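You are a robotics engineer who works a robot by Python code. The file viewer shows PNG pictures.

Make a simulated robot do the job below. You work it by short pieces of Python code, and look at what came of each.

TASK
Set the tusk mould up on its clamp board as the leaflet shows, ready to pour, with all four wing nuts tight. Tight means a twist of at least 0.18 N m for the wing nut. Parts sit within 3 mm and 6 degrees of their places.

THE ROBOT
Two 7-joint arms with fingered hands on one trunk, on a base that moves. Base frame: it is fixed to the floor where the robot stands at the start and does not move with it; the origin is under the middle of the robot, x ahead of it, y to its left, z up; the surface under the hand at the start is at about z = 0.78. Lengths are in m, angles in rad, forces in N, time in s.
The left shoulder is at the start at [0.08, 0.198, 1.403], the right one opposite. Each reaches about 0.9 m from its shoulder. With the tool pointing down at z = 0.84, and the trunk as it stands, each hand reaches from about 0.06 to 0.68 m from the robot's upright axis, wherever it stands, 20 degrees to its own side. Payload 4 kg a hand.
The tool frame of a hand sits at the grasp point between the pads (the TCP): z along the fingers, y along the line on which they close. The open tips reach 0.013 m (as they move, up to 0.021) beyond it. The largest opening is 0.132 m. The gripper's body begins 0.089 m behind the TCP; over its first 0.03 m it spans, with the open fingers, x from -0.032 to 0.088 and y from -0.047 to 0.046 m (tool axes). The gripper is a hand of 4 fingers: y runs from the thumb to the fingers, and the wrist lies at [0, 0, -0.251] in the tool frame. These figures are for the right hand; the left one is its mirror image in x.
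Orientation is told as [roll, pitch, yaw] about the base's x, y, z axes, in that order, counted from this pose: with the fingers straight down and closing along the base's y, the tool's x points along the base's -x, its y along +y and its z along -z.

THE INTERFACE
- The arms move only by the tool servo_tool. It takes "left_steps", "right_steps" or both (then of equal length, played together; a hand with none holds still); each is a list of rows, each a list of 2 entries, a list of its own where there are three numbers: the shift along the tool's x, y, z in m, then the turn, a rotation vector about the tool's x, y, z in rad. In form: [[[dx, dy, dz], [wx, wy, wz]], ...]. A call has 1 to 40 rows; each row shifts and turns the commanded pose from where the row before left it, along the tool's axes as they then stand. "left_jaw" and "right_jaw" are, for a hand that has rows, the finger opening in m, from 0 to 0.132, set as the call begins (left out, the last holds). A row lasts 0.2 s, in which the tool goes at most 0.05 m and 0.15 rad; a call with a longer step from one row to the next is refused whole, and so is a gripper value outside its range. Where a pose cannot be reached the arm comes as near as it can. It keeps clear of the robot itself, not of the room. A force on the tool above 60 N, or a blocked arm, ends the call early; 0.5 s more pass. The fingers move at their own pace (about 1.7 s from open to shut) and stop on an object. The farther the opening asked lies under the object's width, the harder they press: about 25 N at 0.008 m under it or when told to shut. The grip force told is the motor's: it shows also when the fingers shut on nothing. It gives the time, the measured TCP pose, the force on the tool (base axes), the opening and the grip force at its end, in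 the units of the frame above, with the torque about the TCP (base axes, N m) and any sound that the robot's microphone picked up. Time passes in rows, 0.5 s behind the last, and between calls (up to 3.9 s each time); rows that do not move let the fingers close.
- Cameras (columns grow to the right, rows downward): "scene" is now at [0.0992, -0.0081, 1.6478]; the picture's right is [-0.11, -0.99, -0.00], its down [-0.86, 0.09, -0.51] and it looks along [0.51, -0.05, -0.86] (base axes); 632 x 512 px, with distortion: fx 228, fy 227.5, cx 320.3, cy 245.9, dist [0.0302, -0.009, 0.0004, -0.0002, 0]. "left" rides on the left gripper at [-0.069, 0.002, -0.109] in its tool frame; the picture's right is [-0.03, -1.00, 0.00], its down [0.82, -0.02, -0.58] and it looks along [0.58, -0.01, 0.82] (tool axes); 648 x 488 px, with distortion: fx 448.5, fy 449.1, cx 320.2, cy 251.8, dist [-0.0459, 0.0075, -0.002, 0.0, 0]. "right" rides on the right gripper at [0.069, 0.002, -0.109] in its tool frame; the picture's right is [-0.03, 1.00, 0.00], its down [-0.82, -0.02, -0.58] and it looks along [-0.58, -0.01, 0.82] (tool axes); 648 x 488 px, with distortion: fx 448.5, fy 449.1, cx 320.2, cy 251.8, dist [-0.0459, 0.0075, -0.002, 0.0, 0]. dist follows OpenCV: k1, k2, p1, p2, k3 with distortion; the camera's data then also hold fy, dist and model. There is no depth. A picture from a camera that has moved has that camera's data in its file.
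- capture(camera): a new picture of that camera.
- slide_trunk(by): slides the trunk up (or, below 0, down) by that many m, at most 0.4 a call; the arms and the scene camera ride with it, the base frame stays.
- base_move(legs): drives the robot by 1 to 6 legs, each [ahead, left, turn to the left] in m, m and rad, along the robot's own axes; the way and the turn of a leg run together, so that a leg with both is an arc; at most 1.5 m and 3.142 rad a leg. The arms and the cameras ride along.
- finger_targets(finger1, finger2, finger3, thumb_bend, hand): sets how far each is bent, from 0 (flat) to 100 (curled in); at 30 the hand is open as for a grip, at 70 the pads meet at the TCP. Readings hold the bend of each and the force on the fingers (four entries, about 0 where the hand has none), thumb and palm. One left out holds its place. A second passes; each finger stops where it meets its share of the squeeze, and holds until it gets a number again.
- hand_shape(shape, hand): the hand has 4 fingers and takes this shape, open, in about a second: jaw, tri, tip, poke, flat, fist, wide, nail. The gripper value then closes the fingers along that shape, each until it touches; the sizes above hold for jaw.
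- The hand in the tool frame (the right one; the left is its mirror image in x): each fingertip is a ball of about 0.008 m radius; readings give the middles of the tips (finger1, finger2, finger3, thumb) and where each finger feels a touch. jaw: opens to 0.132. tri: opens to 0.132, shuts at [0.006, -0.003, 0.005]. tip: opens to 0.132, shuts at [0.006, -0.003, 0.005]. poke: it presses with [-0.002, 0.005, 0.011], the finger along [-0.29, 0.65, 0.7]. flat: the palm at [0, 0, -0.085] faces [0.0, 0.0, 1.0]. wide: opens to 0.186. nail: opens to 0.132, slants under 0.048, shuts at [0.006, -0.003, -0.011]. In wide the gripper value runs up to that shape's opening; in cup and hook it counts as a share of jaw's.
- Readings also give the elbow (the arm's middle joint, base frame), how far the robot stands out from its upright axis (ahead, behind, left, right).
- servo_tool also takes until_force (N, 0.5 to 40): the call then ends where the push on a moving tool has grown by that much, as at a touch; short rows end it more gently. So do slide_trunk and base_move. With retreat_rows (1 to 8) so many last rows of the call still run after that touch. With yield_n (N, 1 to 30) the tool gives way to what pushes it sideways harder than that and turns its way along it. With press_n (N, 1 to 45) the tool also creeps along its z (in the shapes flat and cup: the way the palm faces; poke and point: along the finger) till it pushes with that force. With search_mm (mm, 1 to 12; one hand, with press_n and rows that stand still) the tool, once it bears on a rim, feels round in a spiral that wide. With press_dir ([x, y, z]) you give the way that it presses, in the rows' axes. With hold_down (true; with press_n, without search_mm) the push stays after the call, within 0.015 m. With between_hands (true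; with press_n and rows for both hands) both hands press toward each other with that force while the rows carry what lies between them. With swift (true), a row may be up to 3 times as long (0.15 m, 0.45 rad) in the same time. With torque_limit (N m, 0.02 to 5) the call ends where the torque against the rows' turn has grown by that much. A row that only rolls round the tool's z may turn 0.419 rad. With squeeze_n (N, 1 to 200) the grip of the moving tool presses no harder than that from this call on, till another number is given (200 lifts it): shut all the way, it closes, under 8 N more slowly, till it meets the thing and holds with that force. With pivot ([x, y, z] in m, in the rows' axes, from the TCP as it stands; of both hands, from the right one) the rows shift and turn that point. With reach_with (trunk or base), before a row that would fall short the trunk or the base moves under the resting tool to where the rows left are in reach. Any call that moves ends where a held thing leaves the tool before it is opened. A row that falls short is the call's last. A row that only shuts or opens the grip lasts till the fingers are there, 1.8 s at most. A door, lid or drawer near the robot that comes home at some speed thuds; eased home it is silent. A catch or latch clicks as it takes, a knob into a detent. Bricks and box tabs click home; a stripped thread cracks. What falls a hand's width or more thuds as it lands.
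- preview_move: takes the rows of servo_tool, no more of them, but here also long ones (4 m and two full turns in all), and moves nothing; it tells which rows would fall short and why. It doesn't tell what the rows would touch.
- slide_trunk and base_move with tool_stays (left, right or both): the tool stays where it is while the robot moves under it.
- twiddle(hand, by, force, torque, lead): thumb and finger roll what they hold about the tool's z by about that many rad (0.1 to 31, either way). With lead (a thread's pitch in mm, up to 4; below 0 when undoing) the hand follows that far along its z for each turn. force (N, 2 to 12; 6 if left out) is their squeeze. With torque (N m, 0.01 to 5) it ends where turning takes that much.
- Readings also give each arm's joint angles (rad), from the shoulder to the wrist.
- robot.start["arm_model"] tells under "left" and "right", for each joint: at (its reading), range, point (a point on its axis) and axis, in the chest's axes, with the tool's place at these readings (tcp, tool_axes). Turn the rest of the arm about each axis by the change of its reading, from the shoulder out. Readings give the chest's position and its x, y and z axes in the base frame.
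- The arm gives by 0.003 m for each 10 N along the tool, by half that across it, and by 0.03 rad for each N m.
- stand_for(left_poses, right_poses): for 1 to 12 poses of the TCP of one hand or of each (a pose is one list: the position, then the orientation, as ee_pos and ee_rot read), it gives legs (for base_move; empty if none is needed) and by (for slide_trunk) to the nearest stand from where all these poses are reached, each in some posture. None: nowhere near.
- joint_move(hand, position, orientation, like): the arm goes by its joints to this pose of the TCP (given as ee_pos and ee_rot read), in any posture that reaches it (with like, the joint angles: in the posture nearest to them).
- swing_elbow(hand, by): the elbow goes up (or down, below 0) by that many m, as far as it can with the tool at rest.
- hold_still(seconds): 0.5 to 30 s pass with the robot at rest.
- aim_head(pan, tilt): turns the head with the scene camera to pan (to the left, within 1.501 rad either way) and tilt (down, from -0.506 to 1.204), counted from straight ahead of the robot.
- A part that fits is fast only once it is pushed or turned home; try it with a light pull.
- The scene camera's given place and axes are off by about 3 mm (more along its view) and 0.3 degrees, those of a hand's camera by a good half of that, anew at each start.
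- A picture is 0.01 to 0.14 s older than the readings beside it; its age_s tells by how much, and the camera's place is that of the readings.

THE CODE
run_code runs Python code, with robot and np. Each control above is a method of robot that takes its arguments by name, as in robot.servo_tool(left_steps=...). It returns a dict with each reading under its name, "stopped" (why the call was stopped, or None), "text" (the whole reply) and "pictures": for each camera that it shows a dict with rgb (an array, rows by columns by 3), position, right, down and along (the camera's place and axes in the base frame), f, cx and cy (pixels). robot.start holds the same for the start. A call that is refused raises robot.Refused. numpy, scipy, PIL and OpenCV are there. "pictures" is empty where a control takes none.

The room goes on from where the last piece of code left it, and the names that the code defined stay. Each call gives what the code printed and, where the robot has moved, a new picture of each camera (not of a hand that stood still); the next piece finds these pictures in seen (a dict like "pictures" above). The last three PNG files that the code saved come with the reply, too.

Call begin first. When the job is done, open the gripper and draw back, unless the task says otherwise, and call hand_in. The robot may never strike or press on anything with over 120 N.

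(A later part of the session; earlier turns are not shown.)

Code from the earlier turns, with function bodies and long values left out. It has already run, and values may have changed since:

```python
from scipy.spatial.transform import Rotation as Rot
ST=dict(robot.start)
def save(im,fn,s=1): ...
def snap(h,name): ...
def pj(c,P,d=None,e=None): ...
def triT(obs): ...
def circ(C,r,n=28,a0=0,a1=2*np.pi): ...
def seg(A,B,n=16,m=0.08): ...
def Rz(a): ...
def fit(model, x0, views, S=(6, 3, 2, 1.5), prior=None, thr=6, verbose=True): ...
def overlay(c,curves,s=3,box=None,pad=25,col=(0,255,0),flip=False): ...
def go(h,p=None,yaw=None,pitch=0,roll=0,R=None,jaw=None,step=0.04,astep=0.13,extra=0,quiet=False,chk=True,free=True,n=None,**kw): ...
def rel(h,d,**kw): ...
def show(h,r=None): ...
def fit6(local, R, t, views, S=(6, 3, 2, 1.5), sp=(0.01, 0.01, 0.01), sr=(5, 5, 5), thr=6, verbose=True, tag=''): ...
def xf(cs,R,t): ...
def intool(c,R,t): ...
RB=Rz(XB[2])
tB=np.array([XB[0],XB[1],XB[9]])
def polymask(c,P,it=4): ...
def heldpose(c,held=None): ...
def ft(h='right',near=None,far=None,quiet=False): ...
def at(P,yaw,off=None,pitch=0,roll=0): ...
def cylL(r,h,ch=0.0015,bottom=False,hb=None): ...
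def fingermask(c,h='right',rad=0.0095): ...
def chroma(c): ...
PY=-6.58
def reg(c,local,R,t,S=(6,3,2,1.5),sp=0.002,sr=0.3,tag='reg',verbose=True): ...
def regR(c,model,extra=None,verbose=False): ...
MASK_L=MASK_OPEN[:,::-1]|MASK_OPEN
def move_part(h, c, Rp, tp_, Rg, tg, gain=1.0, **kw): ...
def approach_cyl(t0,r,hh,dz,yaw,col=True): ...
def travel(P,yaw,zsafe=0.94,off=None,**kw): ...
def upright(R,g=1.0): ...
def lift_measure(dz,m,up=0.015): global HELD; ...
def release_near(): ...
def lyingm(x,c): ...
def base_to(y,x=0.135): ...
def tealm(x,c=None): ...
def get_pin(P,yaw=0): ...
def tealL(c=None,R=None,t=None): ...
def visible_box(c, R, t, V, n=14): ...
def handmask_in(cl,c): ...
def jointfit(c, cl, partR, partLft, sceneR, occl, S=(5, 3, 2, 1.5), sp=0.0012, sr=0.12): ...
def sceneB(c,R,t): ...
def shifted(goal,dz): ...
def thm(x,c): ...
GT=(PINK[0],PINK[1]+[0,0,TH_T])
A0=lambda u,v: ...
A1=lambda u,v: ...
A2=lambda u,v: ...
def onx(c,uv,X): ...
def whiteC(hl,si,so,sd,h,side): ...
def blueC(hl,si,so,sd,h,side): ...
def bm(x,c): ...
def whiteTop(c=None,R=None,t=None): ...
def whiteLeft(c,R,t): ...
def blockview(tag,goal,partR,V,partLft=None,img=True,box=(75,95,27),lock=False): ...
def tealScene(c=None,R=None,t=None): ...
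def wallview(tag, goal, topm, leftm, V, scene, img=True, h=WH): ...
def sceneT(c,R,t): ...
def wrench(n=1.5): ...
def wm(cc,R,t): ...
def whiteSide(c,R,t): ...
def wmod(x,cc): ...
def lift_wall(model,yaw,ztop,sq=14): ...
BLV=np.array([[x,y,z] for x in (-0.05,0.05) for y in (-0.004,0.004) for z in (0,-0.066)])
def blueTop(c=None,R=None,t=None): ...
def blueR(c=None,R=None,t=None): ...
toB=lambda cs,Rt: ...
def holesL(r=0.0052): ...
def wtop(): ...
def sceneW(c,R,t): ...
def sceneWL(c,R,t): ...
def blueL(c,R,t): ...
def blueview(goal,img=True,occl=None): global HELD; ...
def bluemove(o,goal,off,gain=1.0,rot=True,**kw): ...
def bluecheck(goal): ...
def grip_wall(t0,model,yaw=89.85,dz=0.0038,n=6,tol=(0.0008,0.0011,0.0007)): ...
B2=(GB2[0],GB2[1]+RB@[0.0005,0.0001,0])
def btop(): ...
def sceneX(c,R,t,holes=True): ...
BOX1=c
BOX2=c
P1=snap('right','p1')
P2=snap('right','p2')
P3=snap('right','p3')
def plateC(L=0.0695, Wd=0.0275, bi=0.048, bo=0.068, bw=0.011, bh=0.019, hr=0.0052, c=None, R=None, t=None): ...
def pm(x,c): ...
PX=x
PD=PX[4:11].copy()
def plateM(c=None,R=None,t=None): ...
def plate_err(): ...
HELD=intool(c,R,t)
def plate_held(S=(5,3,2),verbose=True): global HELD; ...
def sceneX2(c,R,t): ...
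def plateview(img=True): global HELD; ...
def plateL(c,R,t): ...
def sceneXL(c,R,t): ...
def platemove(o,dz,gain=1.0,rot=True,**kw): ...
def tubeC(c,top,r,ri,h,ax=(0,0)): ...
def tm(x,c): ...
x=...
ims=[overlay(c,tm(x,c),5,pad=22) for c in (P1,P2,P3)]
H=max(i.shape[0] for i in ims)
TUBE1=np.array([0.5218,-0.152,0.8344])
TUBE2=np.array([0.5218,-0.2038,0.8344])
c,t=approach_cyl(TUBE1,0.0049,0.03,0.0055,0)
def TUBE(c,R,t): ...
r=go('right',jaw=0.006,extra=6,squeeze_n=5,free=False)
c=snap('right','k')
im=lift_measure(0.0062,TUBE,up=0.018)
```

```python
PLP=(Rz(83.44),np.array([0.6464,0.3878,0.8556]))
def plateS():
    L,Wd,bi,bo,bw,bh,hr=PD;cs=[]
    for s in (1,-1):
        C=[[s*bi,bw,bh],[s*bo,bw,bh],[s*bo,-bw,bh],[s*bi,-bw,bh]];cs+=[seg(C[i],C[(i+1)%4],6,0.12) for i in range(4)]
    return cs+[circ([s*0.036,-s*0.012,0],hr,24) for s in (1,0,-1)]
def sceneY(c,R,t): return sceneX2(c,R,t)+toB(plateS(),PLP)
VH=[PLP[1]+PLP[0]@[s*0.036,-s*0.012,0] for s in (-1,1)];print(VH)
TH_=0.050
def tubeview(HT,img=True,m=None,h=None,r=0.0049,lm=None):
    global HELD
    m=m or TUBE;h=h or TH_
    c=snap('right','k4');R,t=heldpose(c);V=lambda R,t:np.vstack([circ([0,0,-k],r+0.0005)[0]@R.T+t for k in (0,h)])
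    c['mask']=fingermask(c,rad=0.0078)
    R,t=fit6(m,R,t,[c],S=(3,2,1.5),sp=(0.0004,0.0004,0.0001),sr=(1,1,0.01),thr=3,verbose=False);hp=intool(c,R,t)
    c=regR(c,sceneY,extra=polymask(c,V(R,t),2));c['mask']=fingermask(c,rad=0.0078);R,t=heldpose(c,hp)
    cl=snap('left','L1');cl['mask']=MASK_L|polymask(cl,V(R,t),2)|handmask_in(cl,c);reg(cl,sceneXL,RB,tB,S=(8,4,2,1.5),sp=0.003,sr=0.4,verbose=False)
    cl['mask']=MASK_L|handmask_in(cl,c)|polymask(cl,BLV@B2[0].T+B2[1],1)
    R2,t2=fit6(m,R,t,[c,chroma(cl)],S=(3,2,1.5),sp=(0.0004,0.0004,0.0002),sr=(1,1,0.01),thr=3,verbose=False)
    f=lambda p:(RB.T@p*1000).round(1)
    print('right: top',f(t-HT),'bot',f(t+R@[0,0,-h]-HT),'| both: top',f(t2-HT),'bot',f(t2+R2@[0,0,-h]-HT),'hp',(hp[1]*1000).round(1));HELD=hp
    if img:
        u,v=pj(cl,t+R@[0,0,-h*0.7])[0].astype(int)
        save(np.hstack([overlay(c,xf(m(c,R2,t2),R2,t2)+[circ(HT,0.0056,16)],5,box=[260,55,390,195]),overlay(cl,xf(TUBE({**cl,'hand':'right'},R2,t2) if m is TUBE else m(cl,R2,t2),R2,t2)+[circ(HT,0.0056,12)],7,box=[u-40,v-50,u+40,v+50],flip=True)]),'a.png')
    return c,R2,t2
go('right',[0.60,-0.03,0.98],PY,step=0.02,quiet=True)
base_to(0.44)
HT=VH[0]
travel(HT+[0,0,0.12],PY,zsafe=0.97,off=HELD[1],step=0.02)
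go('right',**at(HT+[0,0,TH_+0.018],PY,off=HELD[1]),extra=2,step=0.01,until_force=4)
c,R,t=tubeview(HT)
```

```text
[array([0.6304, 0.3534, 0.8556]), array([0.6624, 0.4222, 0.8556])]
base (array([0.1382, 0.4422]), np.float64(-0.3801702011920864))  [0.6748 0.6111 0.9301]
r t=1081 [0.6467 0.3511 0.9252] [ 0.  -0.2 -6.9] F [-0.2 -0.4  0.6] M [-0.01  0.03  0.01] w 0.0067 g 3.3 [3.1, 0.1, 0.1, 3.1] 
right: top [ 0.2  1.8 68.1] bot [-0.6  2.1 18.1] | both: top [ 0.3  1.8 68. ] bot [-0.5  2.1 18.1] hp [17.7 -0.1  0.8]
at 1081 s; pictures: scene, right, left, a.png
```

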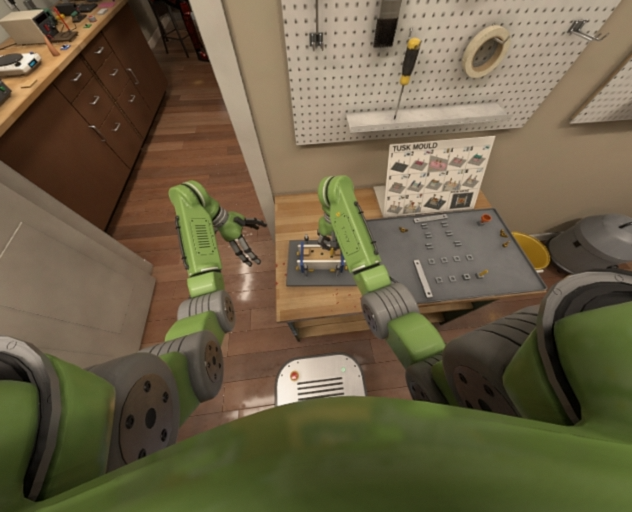

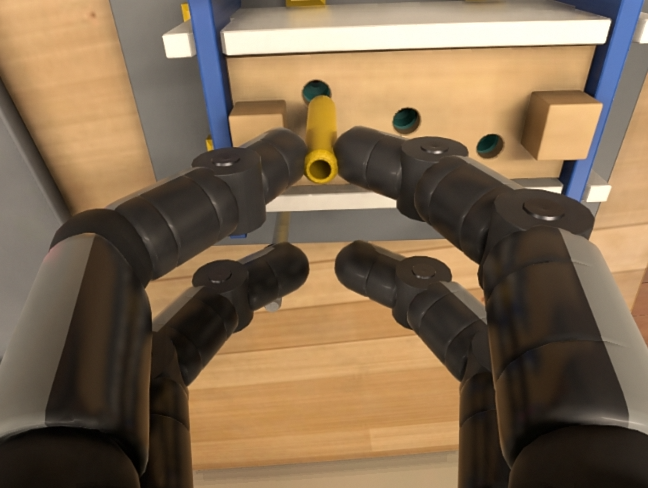

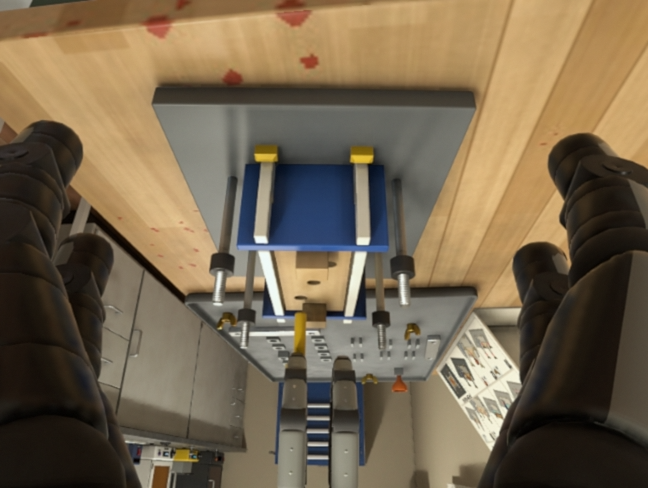

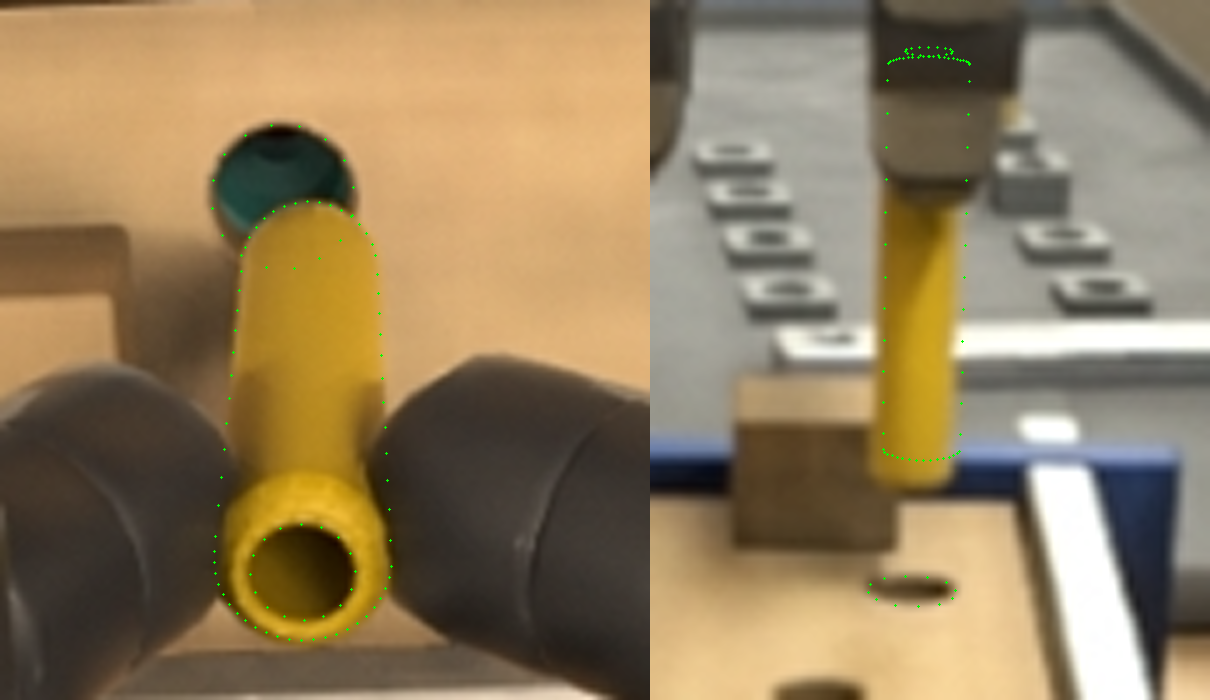

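```python
TH_=0.052
def TUBE(c,R,t):
    cs=cylL(0.0047,0.0505,ch=0.0018,bottom=True)(c,R,t)
    if c['hand']=='left': return [cs[0],cs[1]]
    return cs+[circ([0,0,0],0.0028,16)]
c,R,t=tubeview(HT)
for i in range(4):
    bot=t+R@[0,0,-TH_];e=HT+[0,0,0.004]-bot
    if i>0 and abs(e[:2]).max()<0.0005 and abs(e[2])<0.0015: break
    move_part('right',c,R,bot,upright(R) if i==0 else R,HT+[0,0,0.004],gain=0.9 if i==0 else 0.6,step=0.003,free=False)
    c,R,t=tubeview(HT)
```

```text
right: top [ 0.3  1.8 68.1] bot [-0.1  2.1 16.1] | both: top [ 0.3  1.8 68.1] bot [-0.1  2.1 16.1] hp [17.7 -0.   0.8]
right: top [ 0.3 -0.9 58. ] bot [-0.1 -0.5  6. ] | both: top [ 0.3 -0.9 58. ] bot [-0.1 -0.5  6. ] hp [17.7  0.   0.8]
right: top [ 0.3 -0.2 56.2] bot [-0.1  0.2  4.2] | both: top [ 0.3 -0.2 56.3] bot [-0.1  0.2  4.3] hp [17.7 -0.   0.8]
at 1083 s; pictures: scene, right, a.png
```

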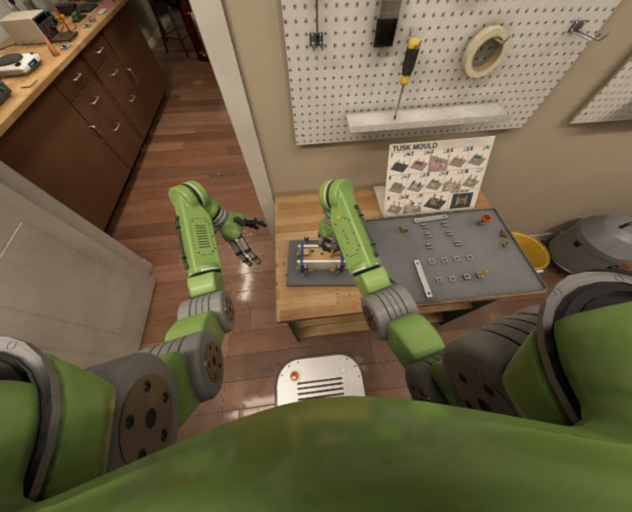

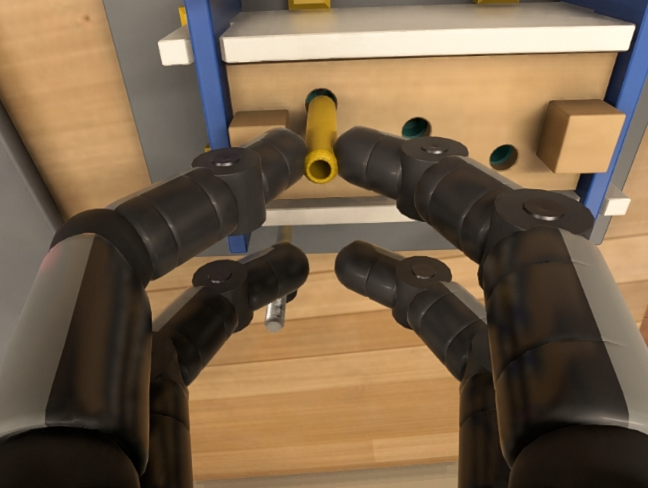

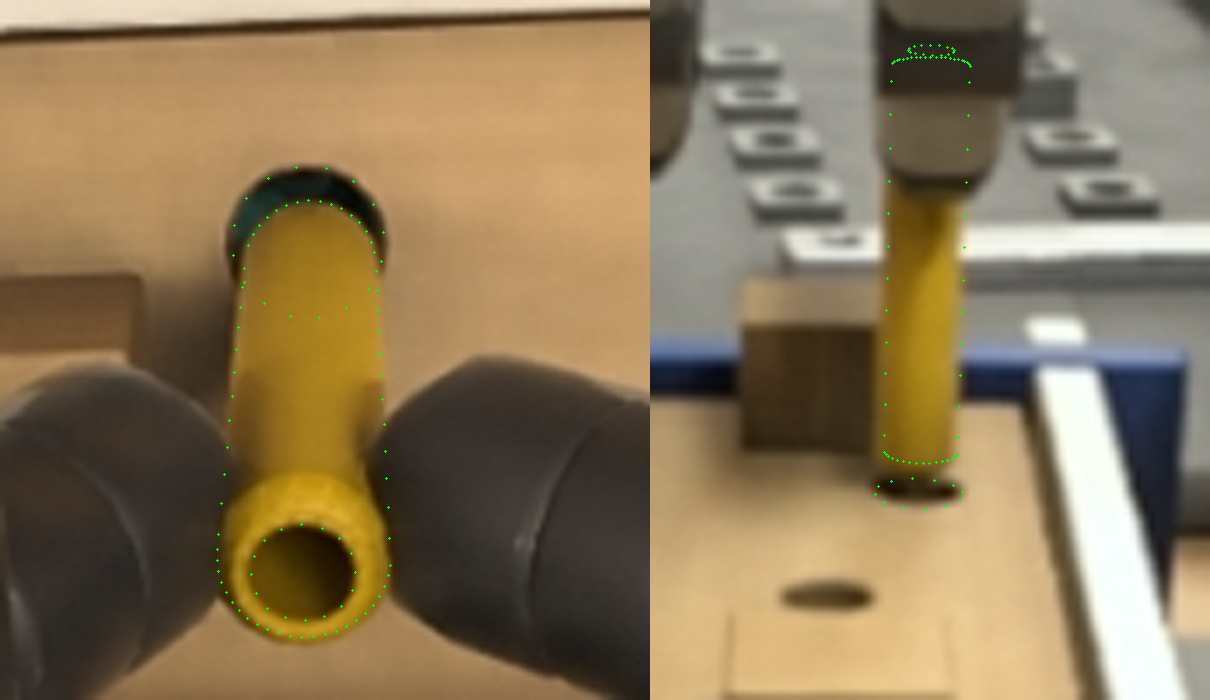

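```python
def tube_insert(c,R,t,HT,depth,bias,stage=0.003,n=10,h=None,**k):
    h=h or TH_;hp0=HELD[1].copy();R0h=HELD[0].copy()
    for i in range(n):
        bot=t+R@[0,0,-h];e=HT+bias-bot;left=-depth-(bot-HT)[2]
        if left>-0.0008: return c,R,t,True
        lat=e[:2]*0.6*(np.abs(e[:2])>0.0003)
        if bot[2]<HT[2]-0.003: e2=(HT+bias-t)[:2];lat=e2*0.5*(np.abs(e2)>0.0004)
        r=rel('right',[lat[0],lat[1],max(left,-stage)],step=0.001,until_force=3,chk=False,extra=1,quiet=True,free=False)
        c,R,t=tubeview(HT,h=h,**k)
        if r['stopped']: show('right');return c,R,t,False
        if np.linalg.norm(HELD[1]-hp0)>0.0008 or np.degrees(np.arccos(min(1,HELD[0][:,2]@R0h[:,2])))>3: print('moved in the pinch');show('right');return c,R,t,False
    return c,R,t,False
c,R,t,ok=tube_insert(c,R,t,HT,0.012,RB@[-0.0007,0,0]);print(ok)
```

```text
right: top [ 0.2  1.1 53.8] bot [-0.1  1.5  1.8] | both: top [ 0.2  1.1 53.8] bot [-0.1  1.5  1.8] hp [17.7  0.   0.8]
right: top [-0.5  0.3 50.6] bot [-1.2  0.3 -1.4] | both: top [-0.5  0.3 50.6] bot [-1.2  0.3 -1.4] hp [17.7 -0.   0.8]
right: top [-0.5  0.1 47. ] bot [-0.2  0.2 -5. ] | both: top [-0.5  0.1 47.1] bot [-0.2  0.2 -4.9] hp [17.7 -0.   0.7]
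right: top [-0.8 -0.9 43.1] bot [-0.4 -0.6 -8.9] | both: top [-0.8 -0.9 43.2] bot [-0.4 -0.6 -8.8] hp [17.7 -0.   0.7]
right: top [-0.4  0.1 41.6] bot [ -0.7  -0.6 -10.4] | both: top [-0.4  0.1 41.6] bot [ -0.7  -0.8 -10.4] hp [17.6  0.   0.7]
right: top [-1.5  0.2 40.1] bot [ -0.7  -0.1 -11.9] | both: top [-1.6  0.2 40.1] bot [ -0.7  -0.1 -11.9] hp [17.7  0.1  0.7]
True
at 1089 s; pictures: scene, right, a.png
```

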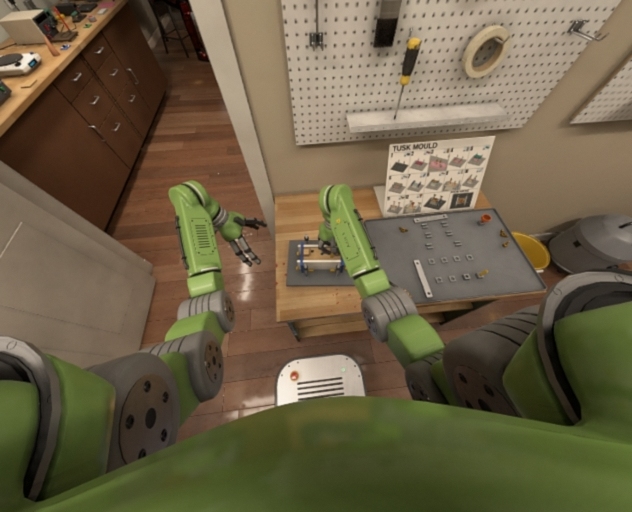

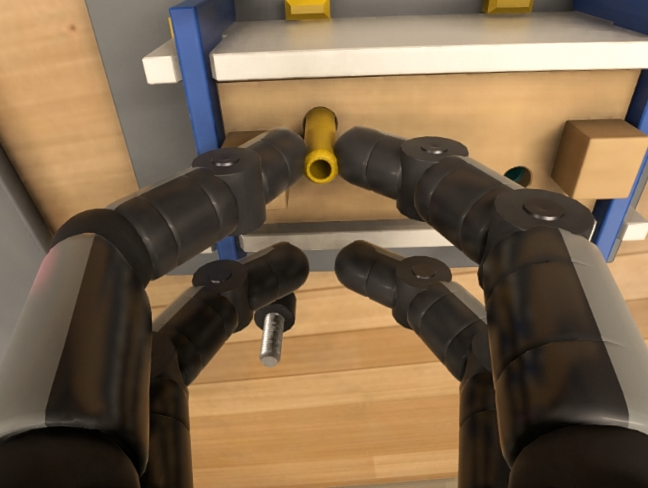

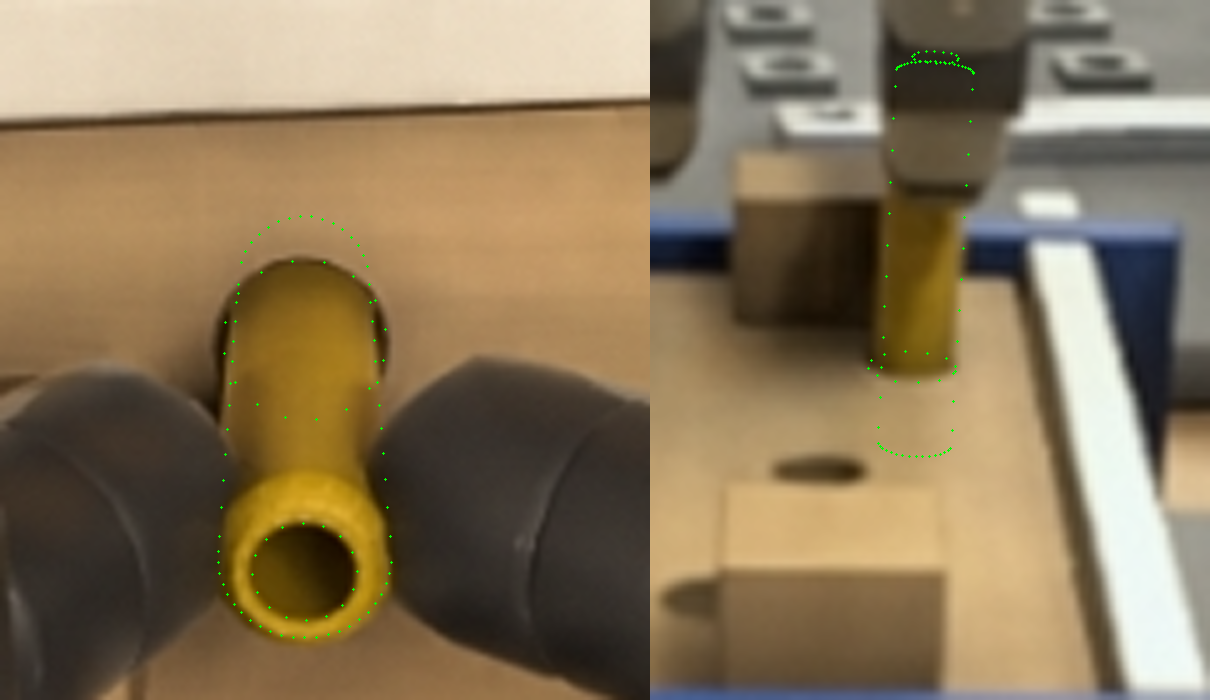

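```python
for i in range(4):
    r=rel('right',[0.0003 if i==0 else 0,0,-0.0017],step=0.001,until_force=3,chk=False,extra=1,quiet=True,free=False)
    w=wrench(1.0);c,R,t=tubeview(HT);print(w[0].round(2),ST['right_touch'],ST['right_finger forces'])
    if r['stopped'] or w[0][2]>0.8: break
```

```text
right: top [-0.7  1.1 37.5] bot [  1.1   1.  -14.5] | both: top [-0.7  1.2 37.5] bot [  1.1   1.  -14.5] hp [17.7  0.2  0.7]
[-0.12 -0.4  -0.18] [[0.017, 0.0053, 0.0045], None, None, [0.0169, -0.0051, 0.0047]] [3.1, 0.0, 0.1, 0.0, 3.0, 0.0]
right: top [ 0.3  0.6 36.7] bot [  1.9   0.1 -15.3] | both: top [ 0.3  0.6 36.7] bot [  1.9   0.1 -15.3] hp [17.6  0.1  0.7]
[ 0.15 -0.22 -0.06] [[0.0174, 0.005, 0.0056], None, None, [0.017, -0.0054, 0.0051]] [3.1, 0.1, 0.0, 0.0, 3.1, 0.0]
right: top [-0.2 -0.3 34.9] bot [  2.1  -0.8 -17.1] | both: top [-0.2 -0.3 34.9] bot [  2.1  -0.8 -17.1] hp [17.3  0.   0.7]
[ 0.04 -0.51  2.71] [[0.0172, 0.0044, 0.0053], None, None, [0.0169, -0.0051, 0.0054]] [3.3, 0.1, 0.1, 0.1, 3.7, 0.1]
at 1096 s; pictures: scene, right, a.png
```

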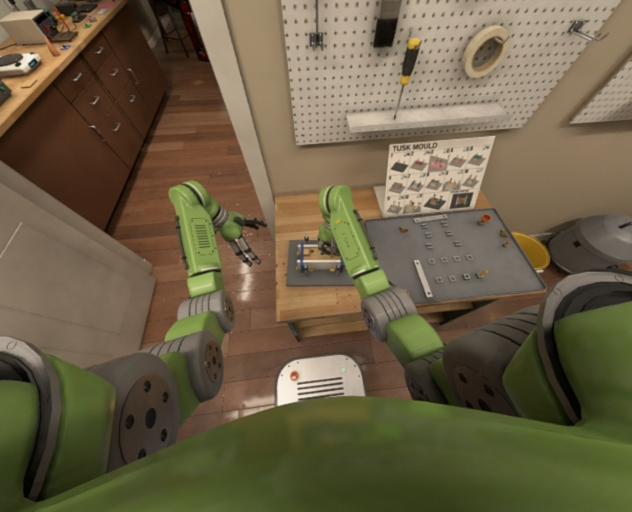

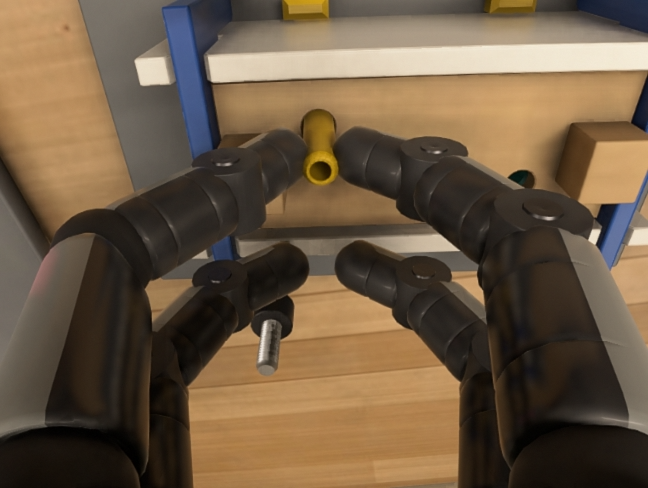

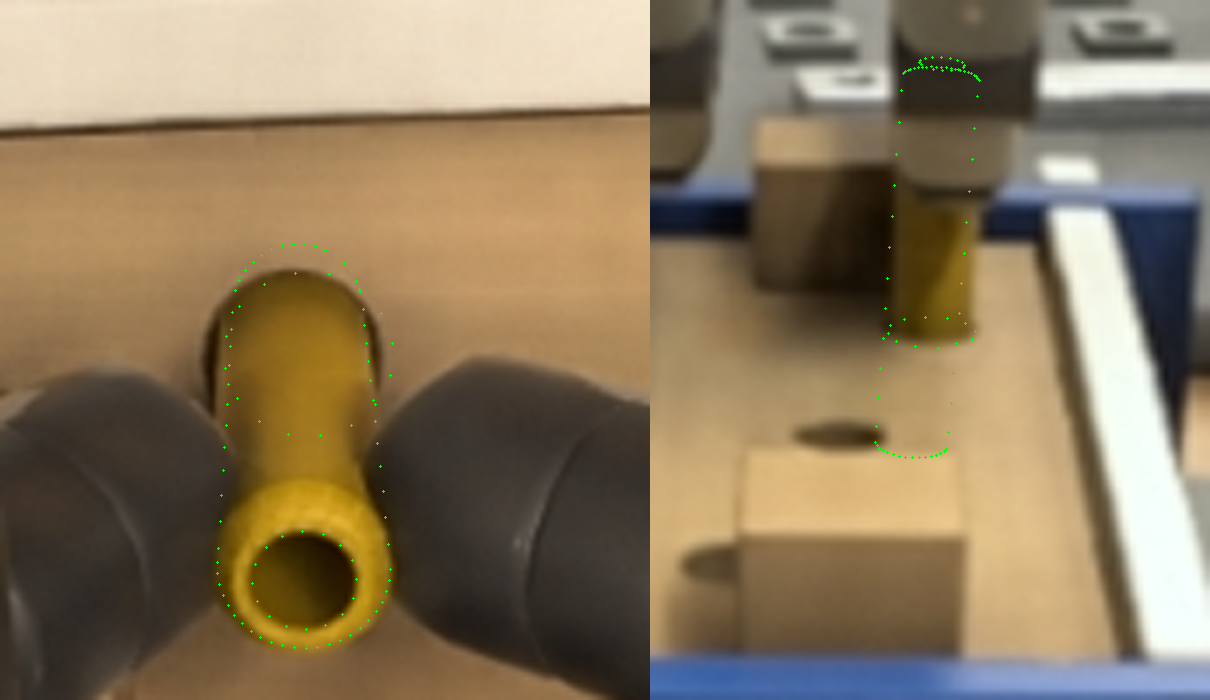

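```python
release_near()
def tubecheck(HT):
    c=snap('right','k4');t0=HT+[0,0,0.035];V=np.vstack([circ(t0-[0,0,k],0.006)[0] for k in (0,0.035)])
    c=regR(c,sceneY,extra=polymask(c,V,2));c['mask']=fingermask(c,rad=0.0085)
    cl=snap('left','L1');cl['mask']=MASK_L|polymask(cl,V,2)|handmask_in(cl,c);reg(cl,sceneXL,RB,tB,S=(8,4,2,1.5),sp=0.003,sr=0.4,verbose=False);cl['mask']=MASK_L
    m=lambda c,R,t: cylL(0.0047,0.03 if c['hand']=='right' else 0.02,ch=0.0018)(c,R,t)+([circ([0,0,0],0.0028,16)] if c['hand']=='right' else [])
    R,t=fit6(m,np.eye(3),t0,[c,cl],S=(5,3,2),sp=(0.002,0.002,0.002),sr=(2,2,0.01),thr=3,verbose=False);print('top',RB.T@(t-HT)*1000,'tilt',np.degrees(RB.T@R[:,2])[:2])
    u,v=pj(cl,t-[0,0,0.015])[0].astype(int);u2,v2=pj(c,t-[0,0,0.015])[0].astype(int);v2=max(v2,70)
    save(np.hstack([overlay(c,xf(m(c,R,t),R,t),5,box=[u2-65,v2-70,u2+65,v2+70]),overlay(cl,xf(m(cl,R,t),R,t),7,box=[u-40,v-50,u+40,v+50],flip=True)]),'a.png');return R,t
V1=tubecheck(HT)
```

```text
released [63.0, 60.0, 60.0, 64.0] [0.0, 0.1, 0.1, 0.0, 0.1, 0.0]
top [-0.2858  0.0317 34.6388] tilt [0.7635 0.1654]
at 1100 s; pictures: scene, right, a.png
```

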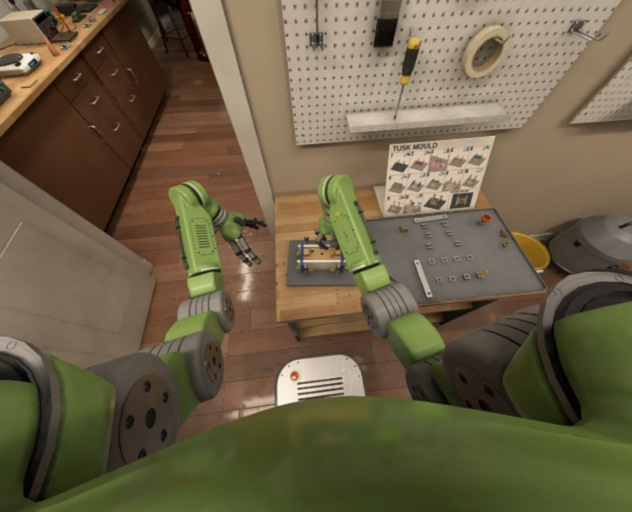

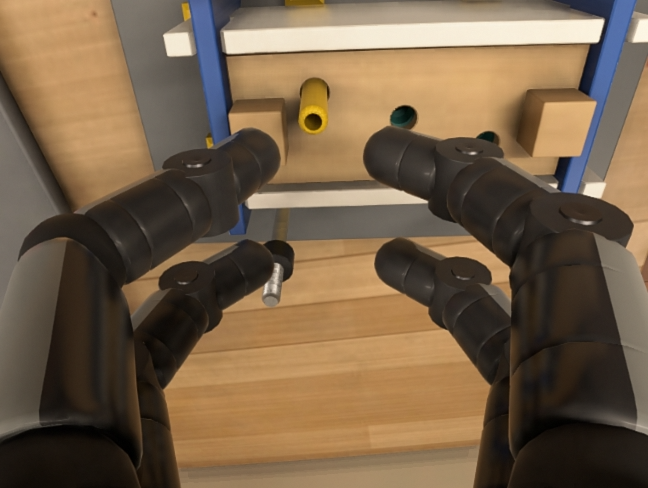

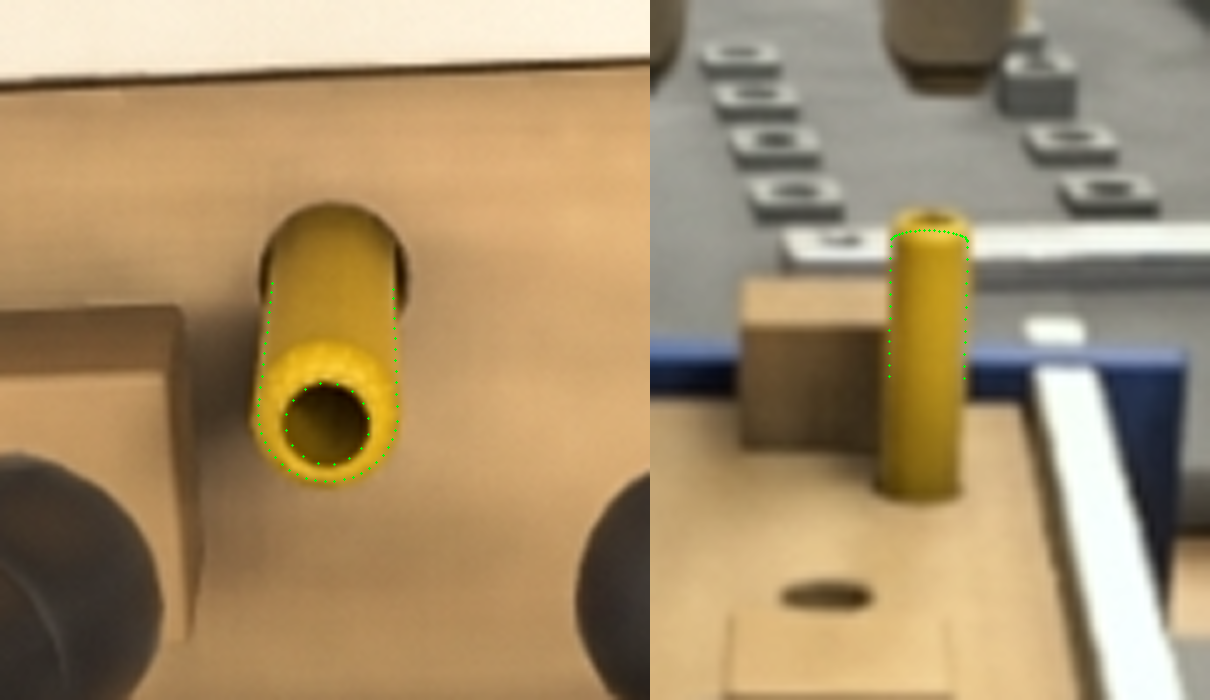

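```python
ims=[]
for cc in (BOX1,BOX2):
    p=GT[1]+GT[0]@[-0.036,0.012,0];u,v=pj(cc,p)[0].astype(int)
    ims.append(overlay(cc,[circ(p,0.0052,24),circ(p-[0,0,0.010],0.0052,24),circ(p-[0,0,0.010],0.003,12)],14,box=[u-20,v-22,u+20,v+18]))
save(np.hstack(ims),'b.png')
rel('right',[0,0,0.04],step=0.02,quiet=True,jaw=0.024)
go('right',[0.62,0.30,0.98],0,quiet=True)
base_to(0.19)
travel(TUBE2+[0,0,0.03],0,zsafe=0.95)
c,t=approach_cyl(TUBE2,0.0048,0.03,0.0055,0)
save(overlay(c,xf(cylL(0.0048,0.03)(c,np.eye(3),t),np.eye(3),t),4,box=[230,60,420,230]),'a.png')
```

```text
base (array([0.1374, 0.1917]), np.float64(0.3646749324779829))  [0.6755 0.6144 0.9306]
top [ 0.5212 -0.2041  0.8344] err [ -0.6099   1.5557 -16.2909]
top [ 0.5224 -0.2031  0.8344] err [1.3273 0.417  1.7981]
top [ 0.5224 -0.203   0.8344] err [0.0287 1.2994 2.2531]
top [ 0.5206 -0.2036  0.8344] err [-0.2005 -0.0392  0.989 ]
at 1116 s; pictures: scene, right, b.png, a.png
```

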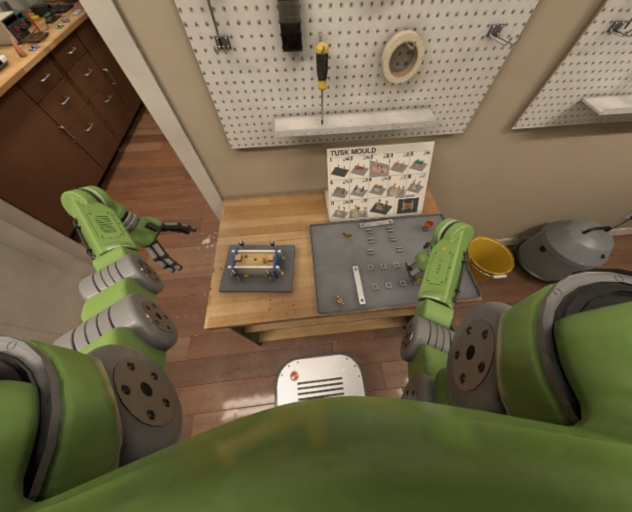

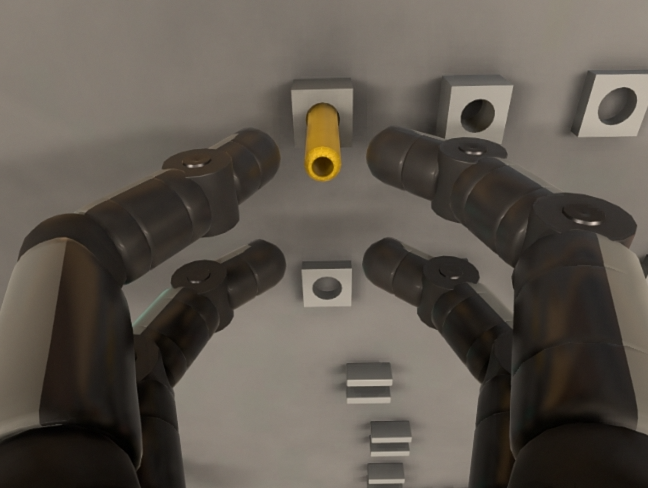

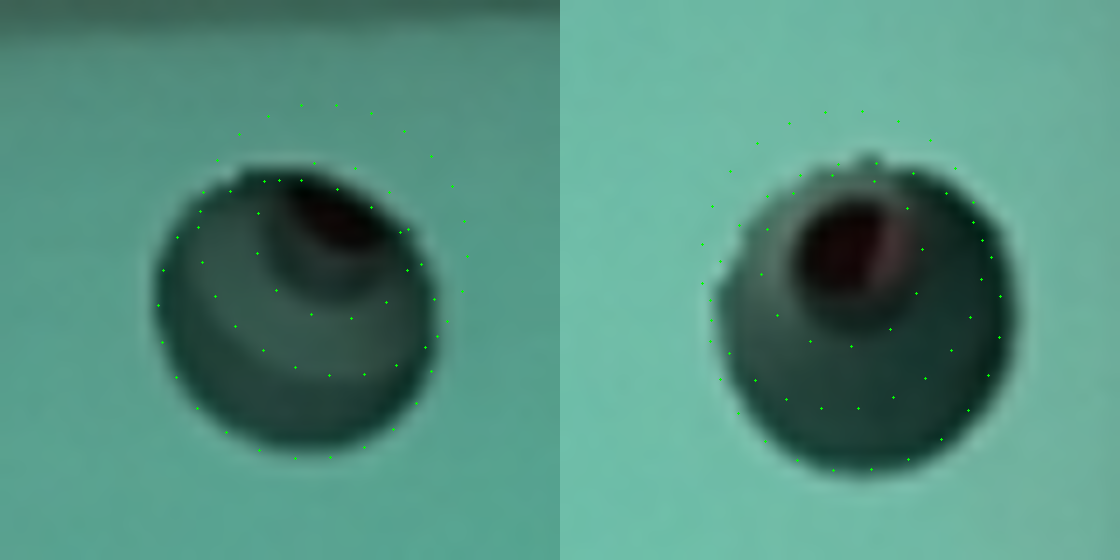

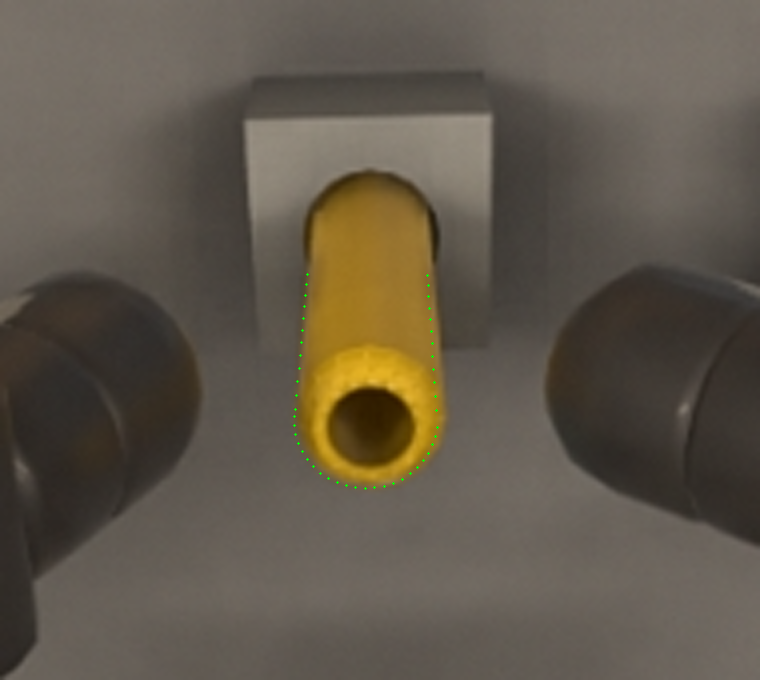

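```python
r=go('right',jaw=0.006,extra=6,squeeze_n=5,free=False);print(r['right_fingertips'])
ft(far=60)
im=lift_measure(0.0064,TUBE,up=0.018);save(im,'b.png',1.5)
go('right',[0.60,-0.03,0.98],-20,step=0.02,quiet=True)
base_to(0.45)
HT=VH[1];YV=-50
travel(HT+[0,0,0.12],YV,zsafe=0.975,off=HELD[1],step=0.02)
go('right',**at(HT+[0,0,TH_+0.018],YV,off=HELD[1]),extra=2,step=0.01,until_force=4)
print(ST['right_joints'] if 'right_joints' in ST else [k for k in ST if 'joint' in k])
c,R,t=tubeview(HT)
```

```text
r t=1118 [ 0.5401 -0.2034  0.8348] [-0.4  0.2 -0.3] F [ 0.4 -0.1  0.8] M [ 0.04 -0.    0.  ] w 0.0077 g 4.6 [4.5, 0.1, 0.1, 4.4] 
[[0.0176, 0.0109, 0.005], [-0.0185, 0.0069, 0.0026], [-0.0177, -0.0074, 0.003], [0.018, -0.0118, 0.005]]
bend [68.0, 68.0, 68.0, 68.0] F [4.4, 0.0, 0.0, 0.0, 4.3, 0.0] tips y [0.0109, 0.0111, -0.0118, -0.0118] z [0.005, 0.0041, 0.0037, 0.005] [[0.0185, 0.0051, 0.0059], None, None, [0.0174, -0.0052, 0.0042]]
r t=1122 [ 0.5409 -0.2039  0.8942] [0.1 0.1 0. ] F [ 0.2  0.6 -0.4] M [ 0.   -0.01 -0.06] w 0.0066 g 4.1 [4.4, 0.0, 0.1, 4.4] 
held [17.8312  0.278   0.5842] tilt [ 0.9159 -0.3109] inl 38
base (array([0.1284, 0.4424]), np.float64(0.19278759393873576))  [0.6733 0.612  0.931 ]
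r t=1136 [0.6746 0.4071 0.9254] [  0.4  -0.2 -50.1] F [ 0.2  0.6 -0.2] M [ 0.   -0.02 -0.02] w 0.0066 g 4.2 [4.3, 0.0, 0.1, 4.3] 
['left_joint angles', 'right_joint angles', "right joints allow a turn about the tool's z of", "left joints allow a turn about the tool's z of"]
right: top [-0.1 -0.5 68.3] bot [ 0.5 -0.  16.3] | both: top [-0.1 -0.5 68.3] bot [ 0.5 -0.  16.3] hp [18.1  0.2  0.6]
at 1136 s; pictures: scene, right, b.png, a.png
```

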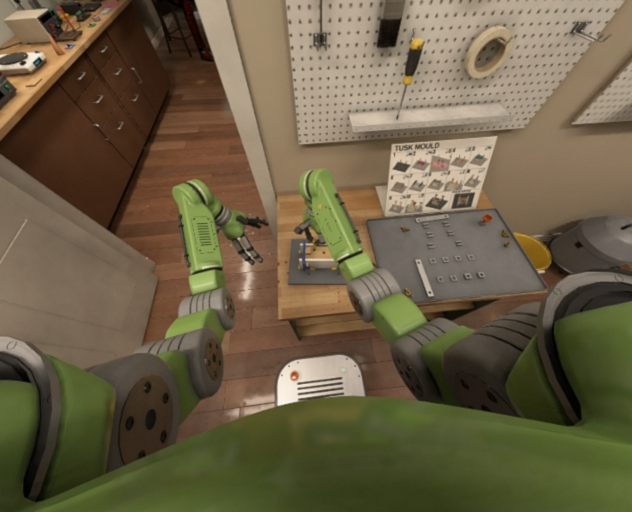

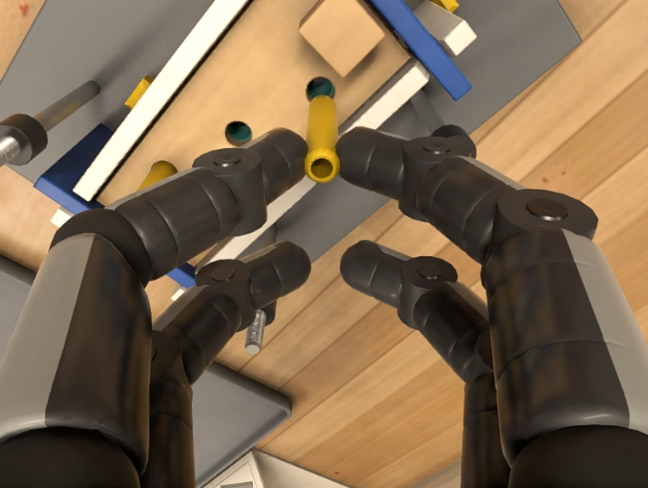

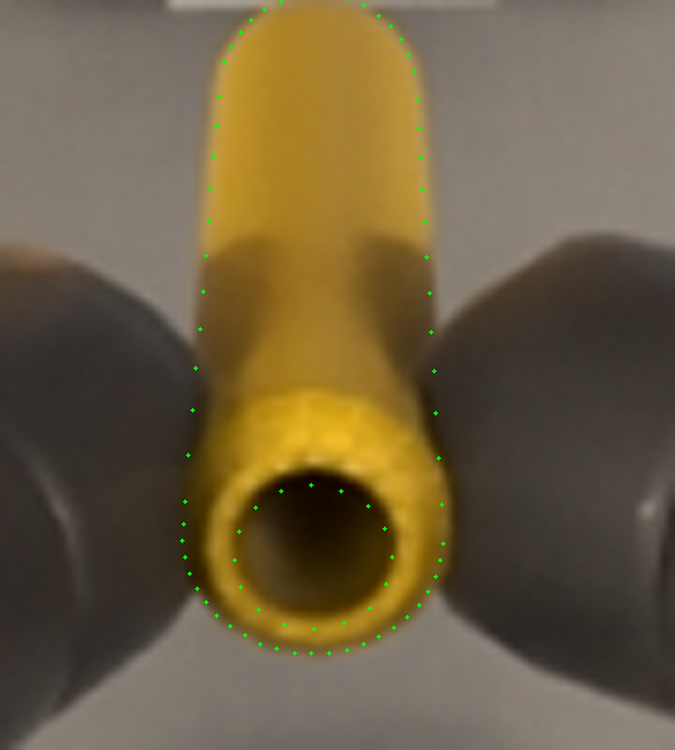

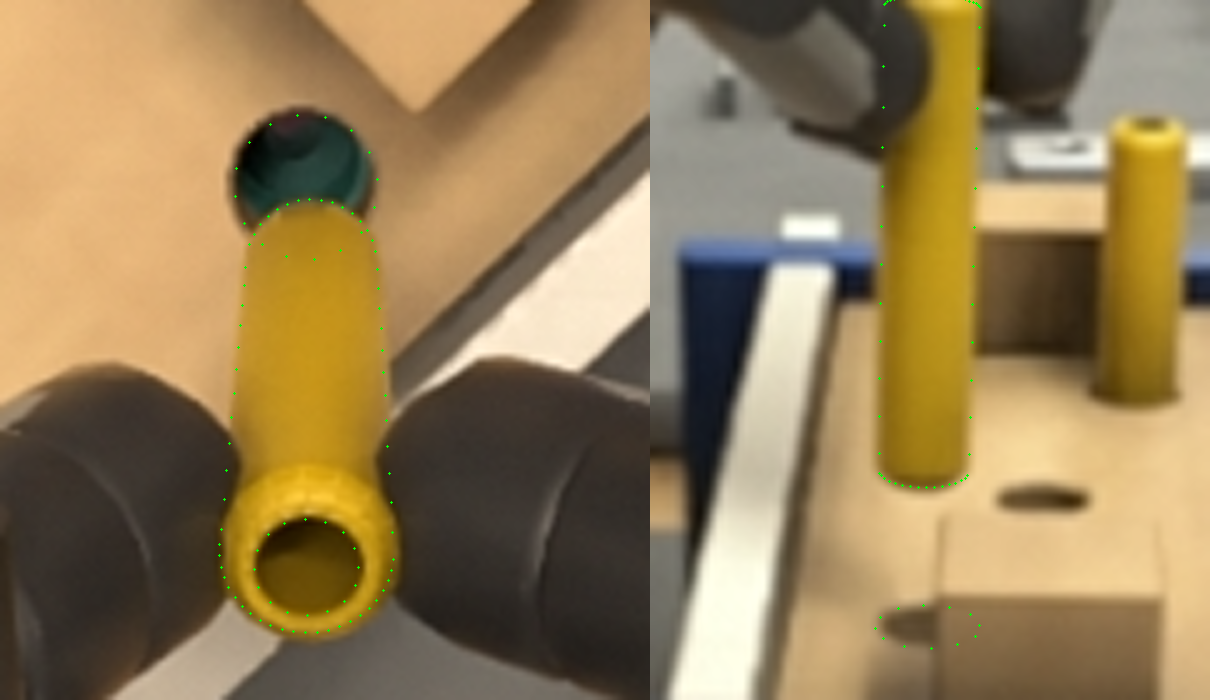

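```python
for i in range(4):
    bot=t+R@[0,0,-TH_];e=HT+[0,0,0.004]-bot
    if i>0 and abs(e[:2]).max()<0.0005 and abs(e[2])<0.0015: break
    move_part('right',c,R,bot,R,HT+[0,0,0.004],gain=0.9 if i==0 else 0.6,step=0.003,free=False)
    c,R,t=tubeview(HT)
c,R,t,ok=tube_insert(c,R,t,HT,0.013,RB@[-0.0005,0,0]);print(ok)
```

```text
right: top [ 0.1 -2.5 57.4] bot [ 0.4 -1.9  5.4] | both: top [ 0.1 -2.4 57.4] bot [ 0.4 -1.9  5.4] hp [18.1  0.4  0.6]
right: top [ 0.  -2.6 57.4] bot [ 0.3 -2.   5.4] | both: top [ 0.  -2.6 57.4] bot [ 0.3 -2.   5.4] hp [18.1  0.4  0.6]
right: top [-0.9 -0.7 55.7] bot [-0.6 -0.1  3.7] | both: top [-0.9 -0.7 55.7] bot [-0.6 -0.1  3.7] hp [18.1  0.5  0.6]
right: top [-0.9 -0.8 55.7] bot [-0.6 -0.2  3.7] | both: top [-0.9 -0.8 55.7] bot [-0.6 -0.2  3.7] hp [18.1  0.5  0.6]
right: top [-0.8 -0.1 53.3] bot [-0.5  0.4  1.3] | both: top [-0.8 -0.1 53.3] bot [-0.5  0.4  1.3] hp [18.1  0.4  0.6]
right: top [-0.8 -0.7 49.7] bot [-0.8  0.2 -2.3] | both: top [-0.8 -0.7 49.7] bot [-0.8  0.2 -2.3] hp [18.1  0.4  0.6]
right: top [-0.2 -0.4 47.6] bot [-0.1 -0.2 -4.4] | both: top [-0.2 -0.3 47.6] bot [-0.1 -0.2 -4.4] hp [18.1  0.5  0.6]
right: top [-0.3  0.5 44.5] bot [ 0.4 -0.9 -7.5] | both: top [-0.3  0.5 44.5] bot [ 0.4 -0.9 -7.4] hp [18.2  0.5  0.5]
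right: top [-0.  -0.2 43.6] bot [ 0.4 -1.4 -8.4] | both: top [-0.  -0.2 43.6] bot [ 0.4 -1.4 -8.4] hp [18.   0.5  0.5]
r t=1145 [0.6735 0.4098 0.8989] [  0.4   0.1 -49.9] F [0.  0.8 0.9] M [-0.02  0.01 -0.01] w 0.0065 g 4.5 [4.5, 0.0, 0.0, 4.5] stopped in row 5 (right hand): the force on the tool changed by as much as was asked; the 
False
at 1145 s; pictures: scene, right, a.png
```

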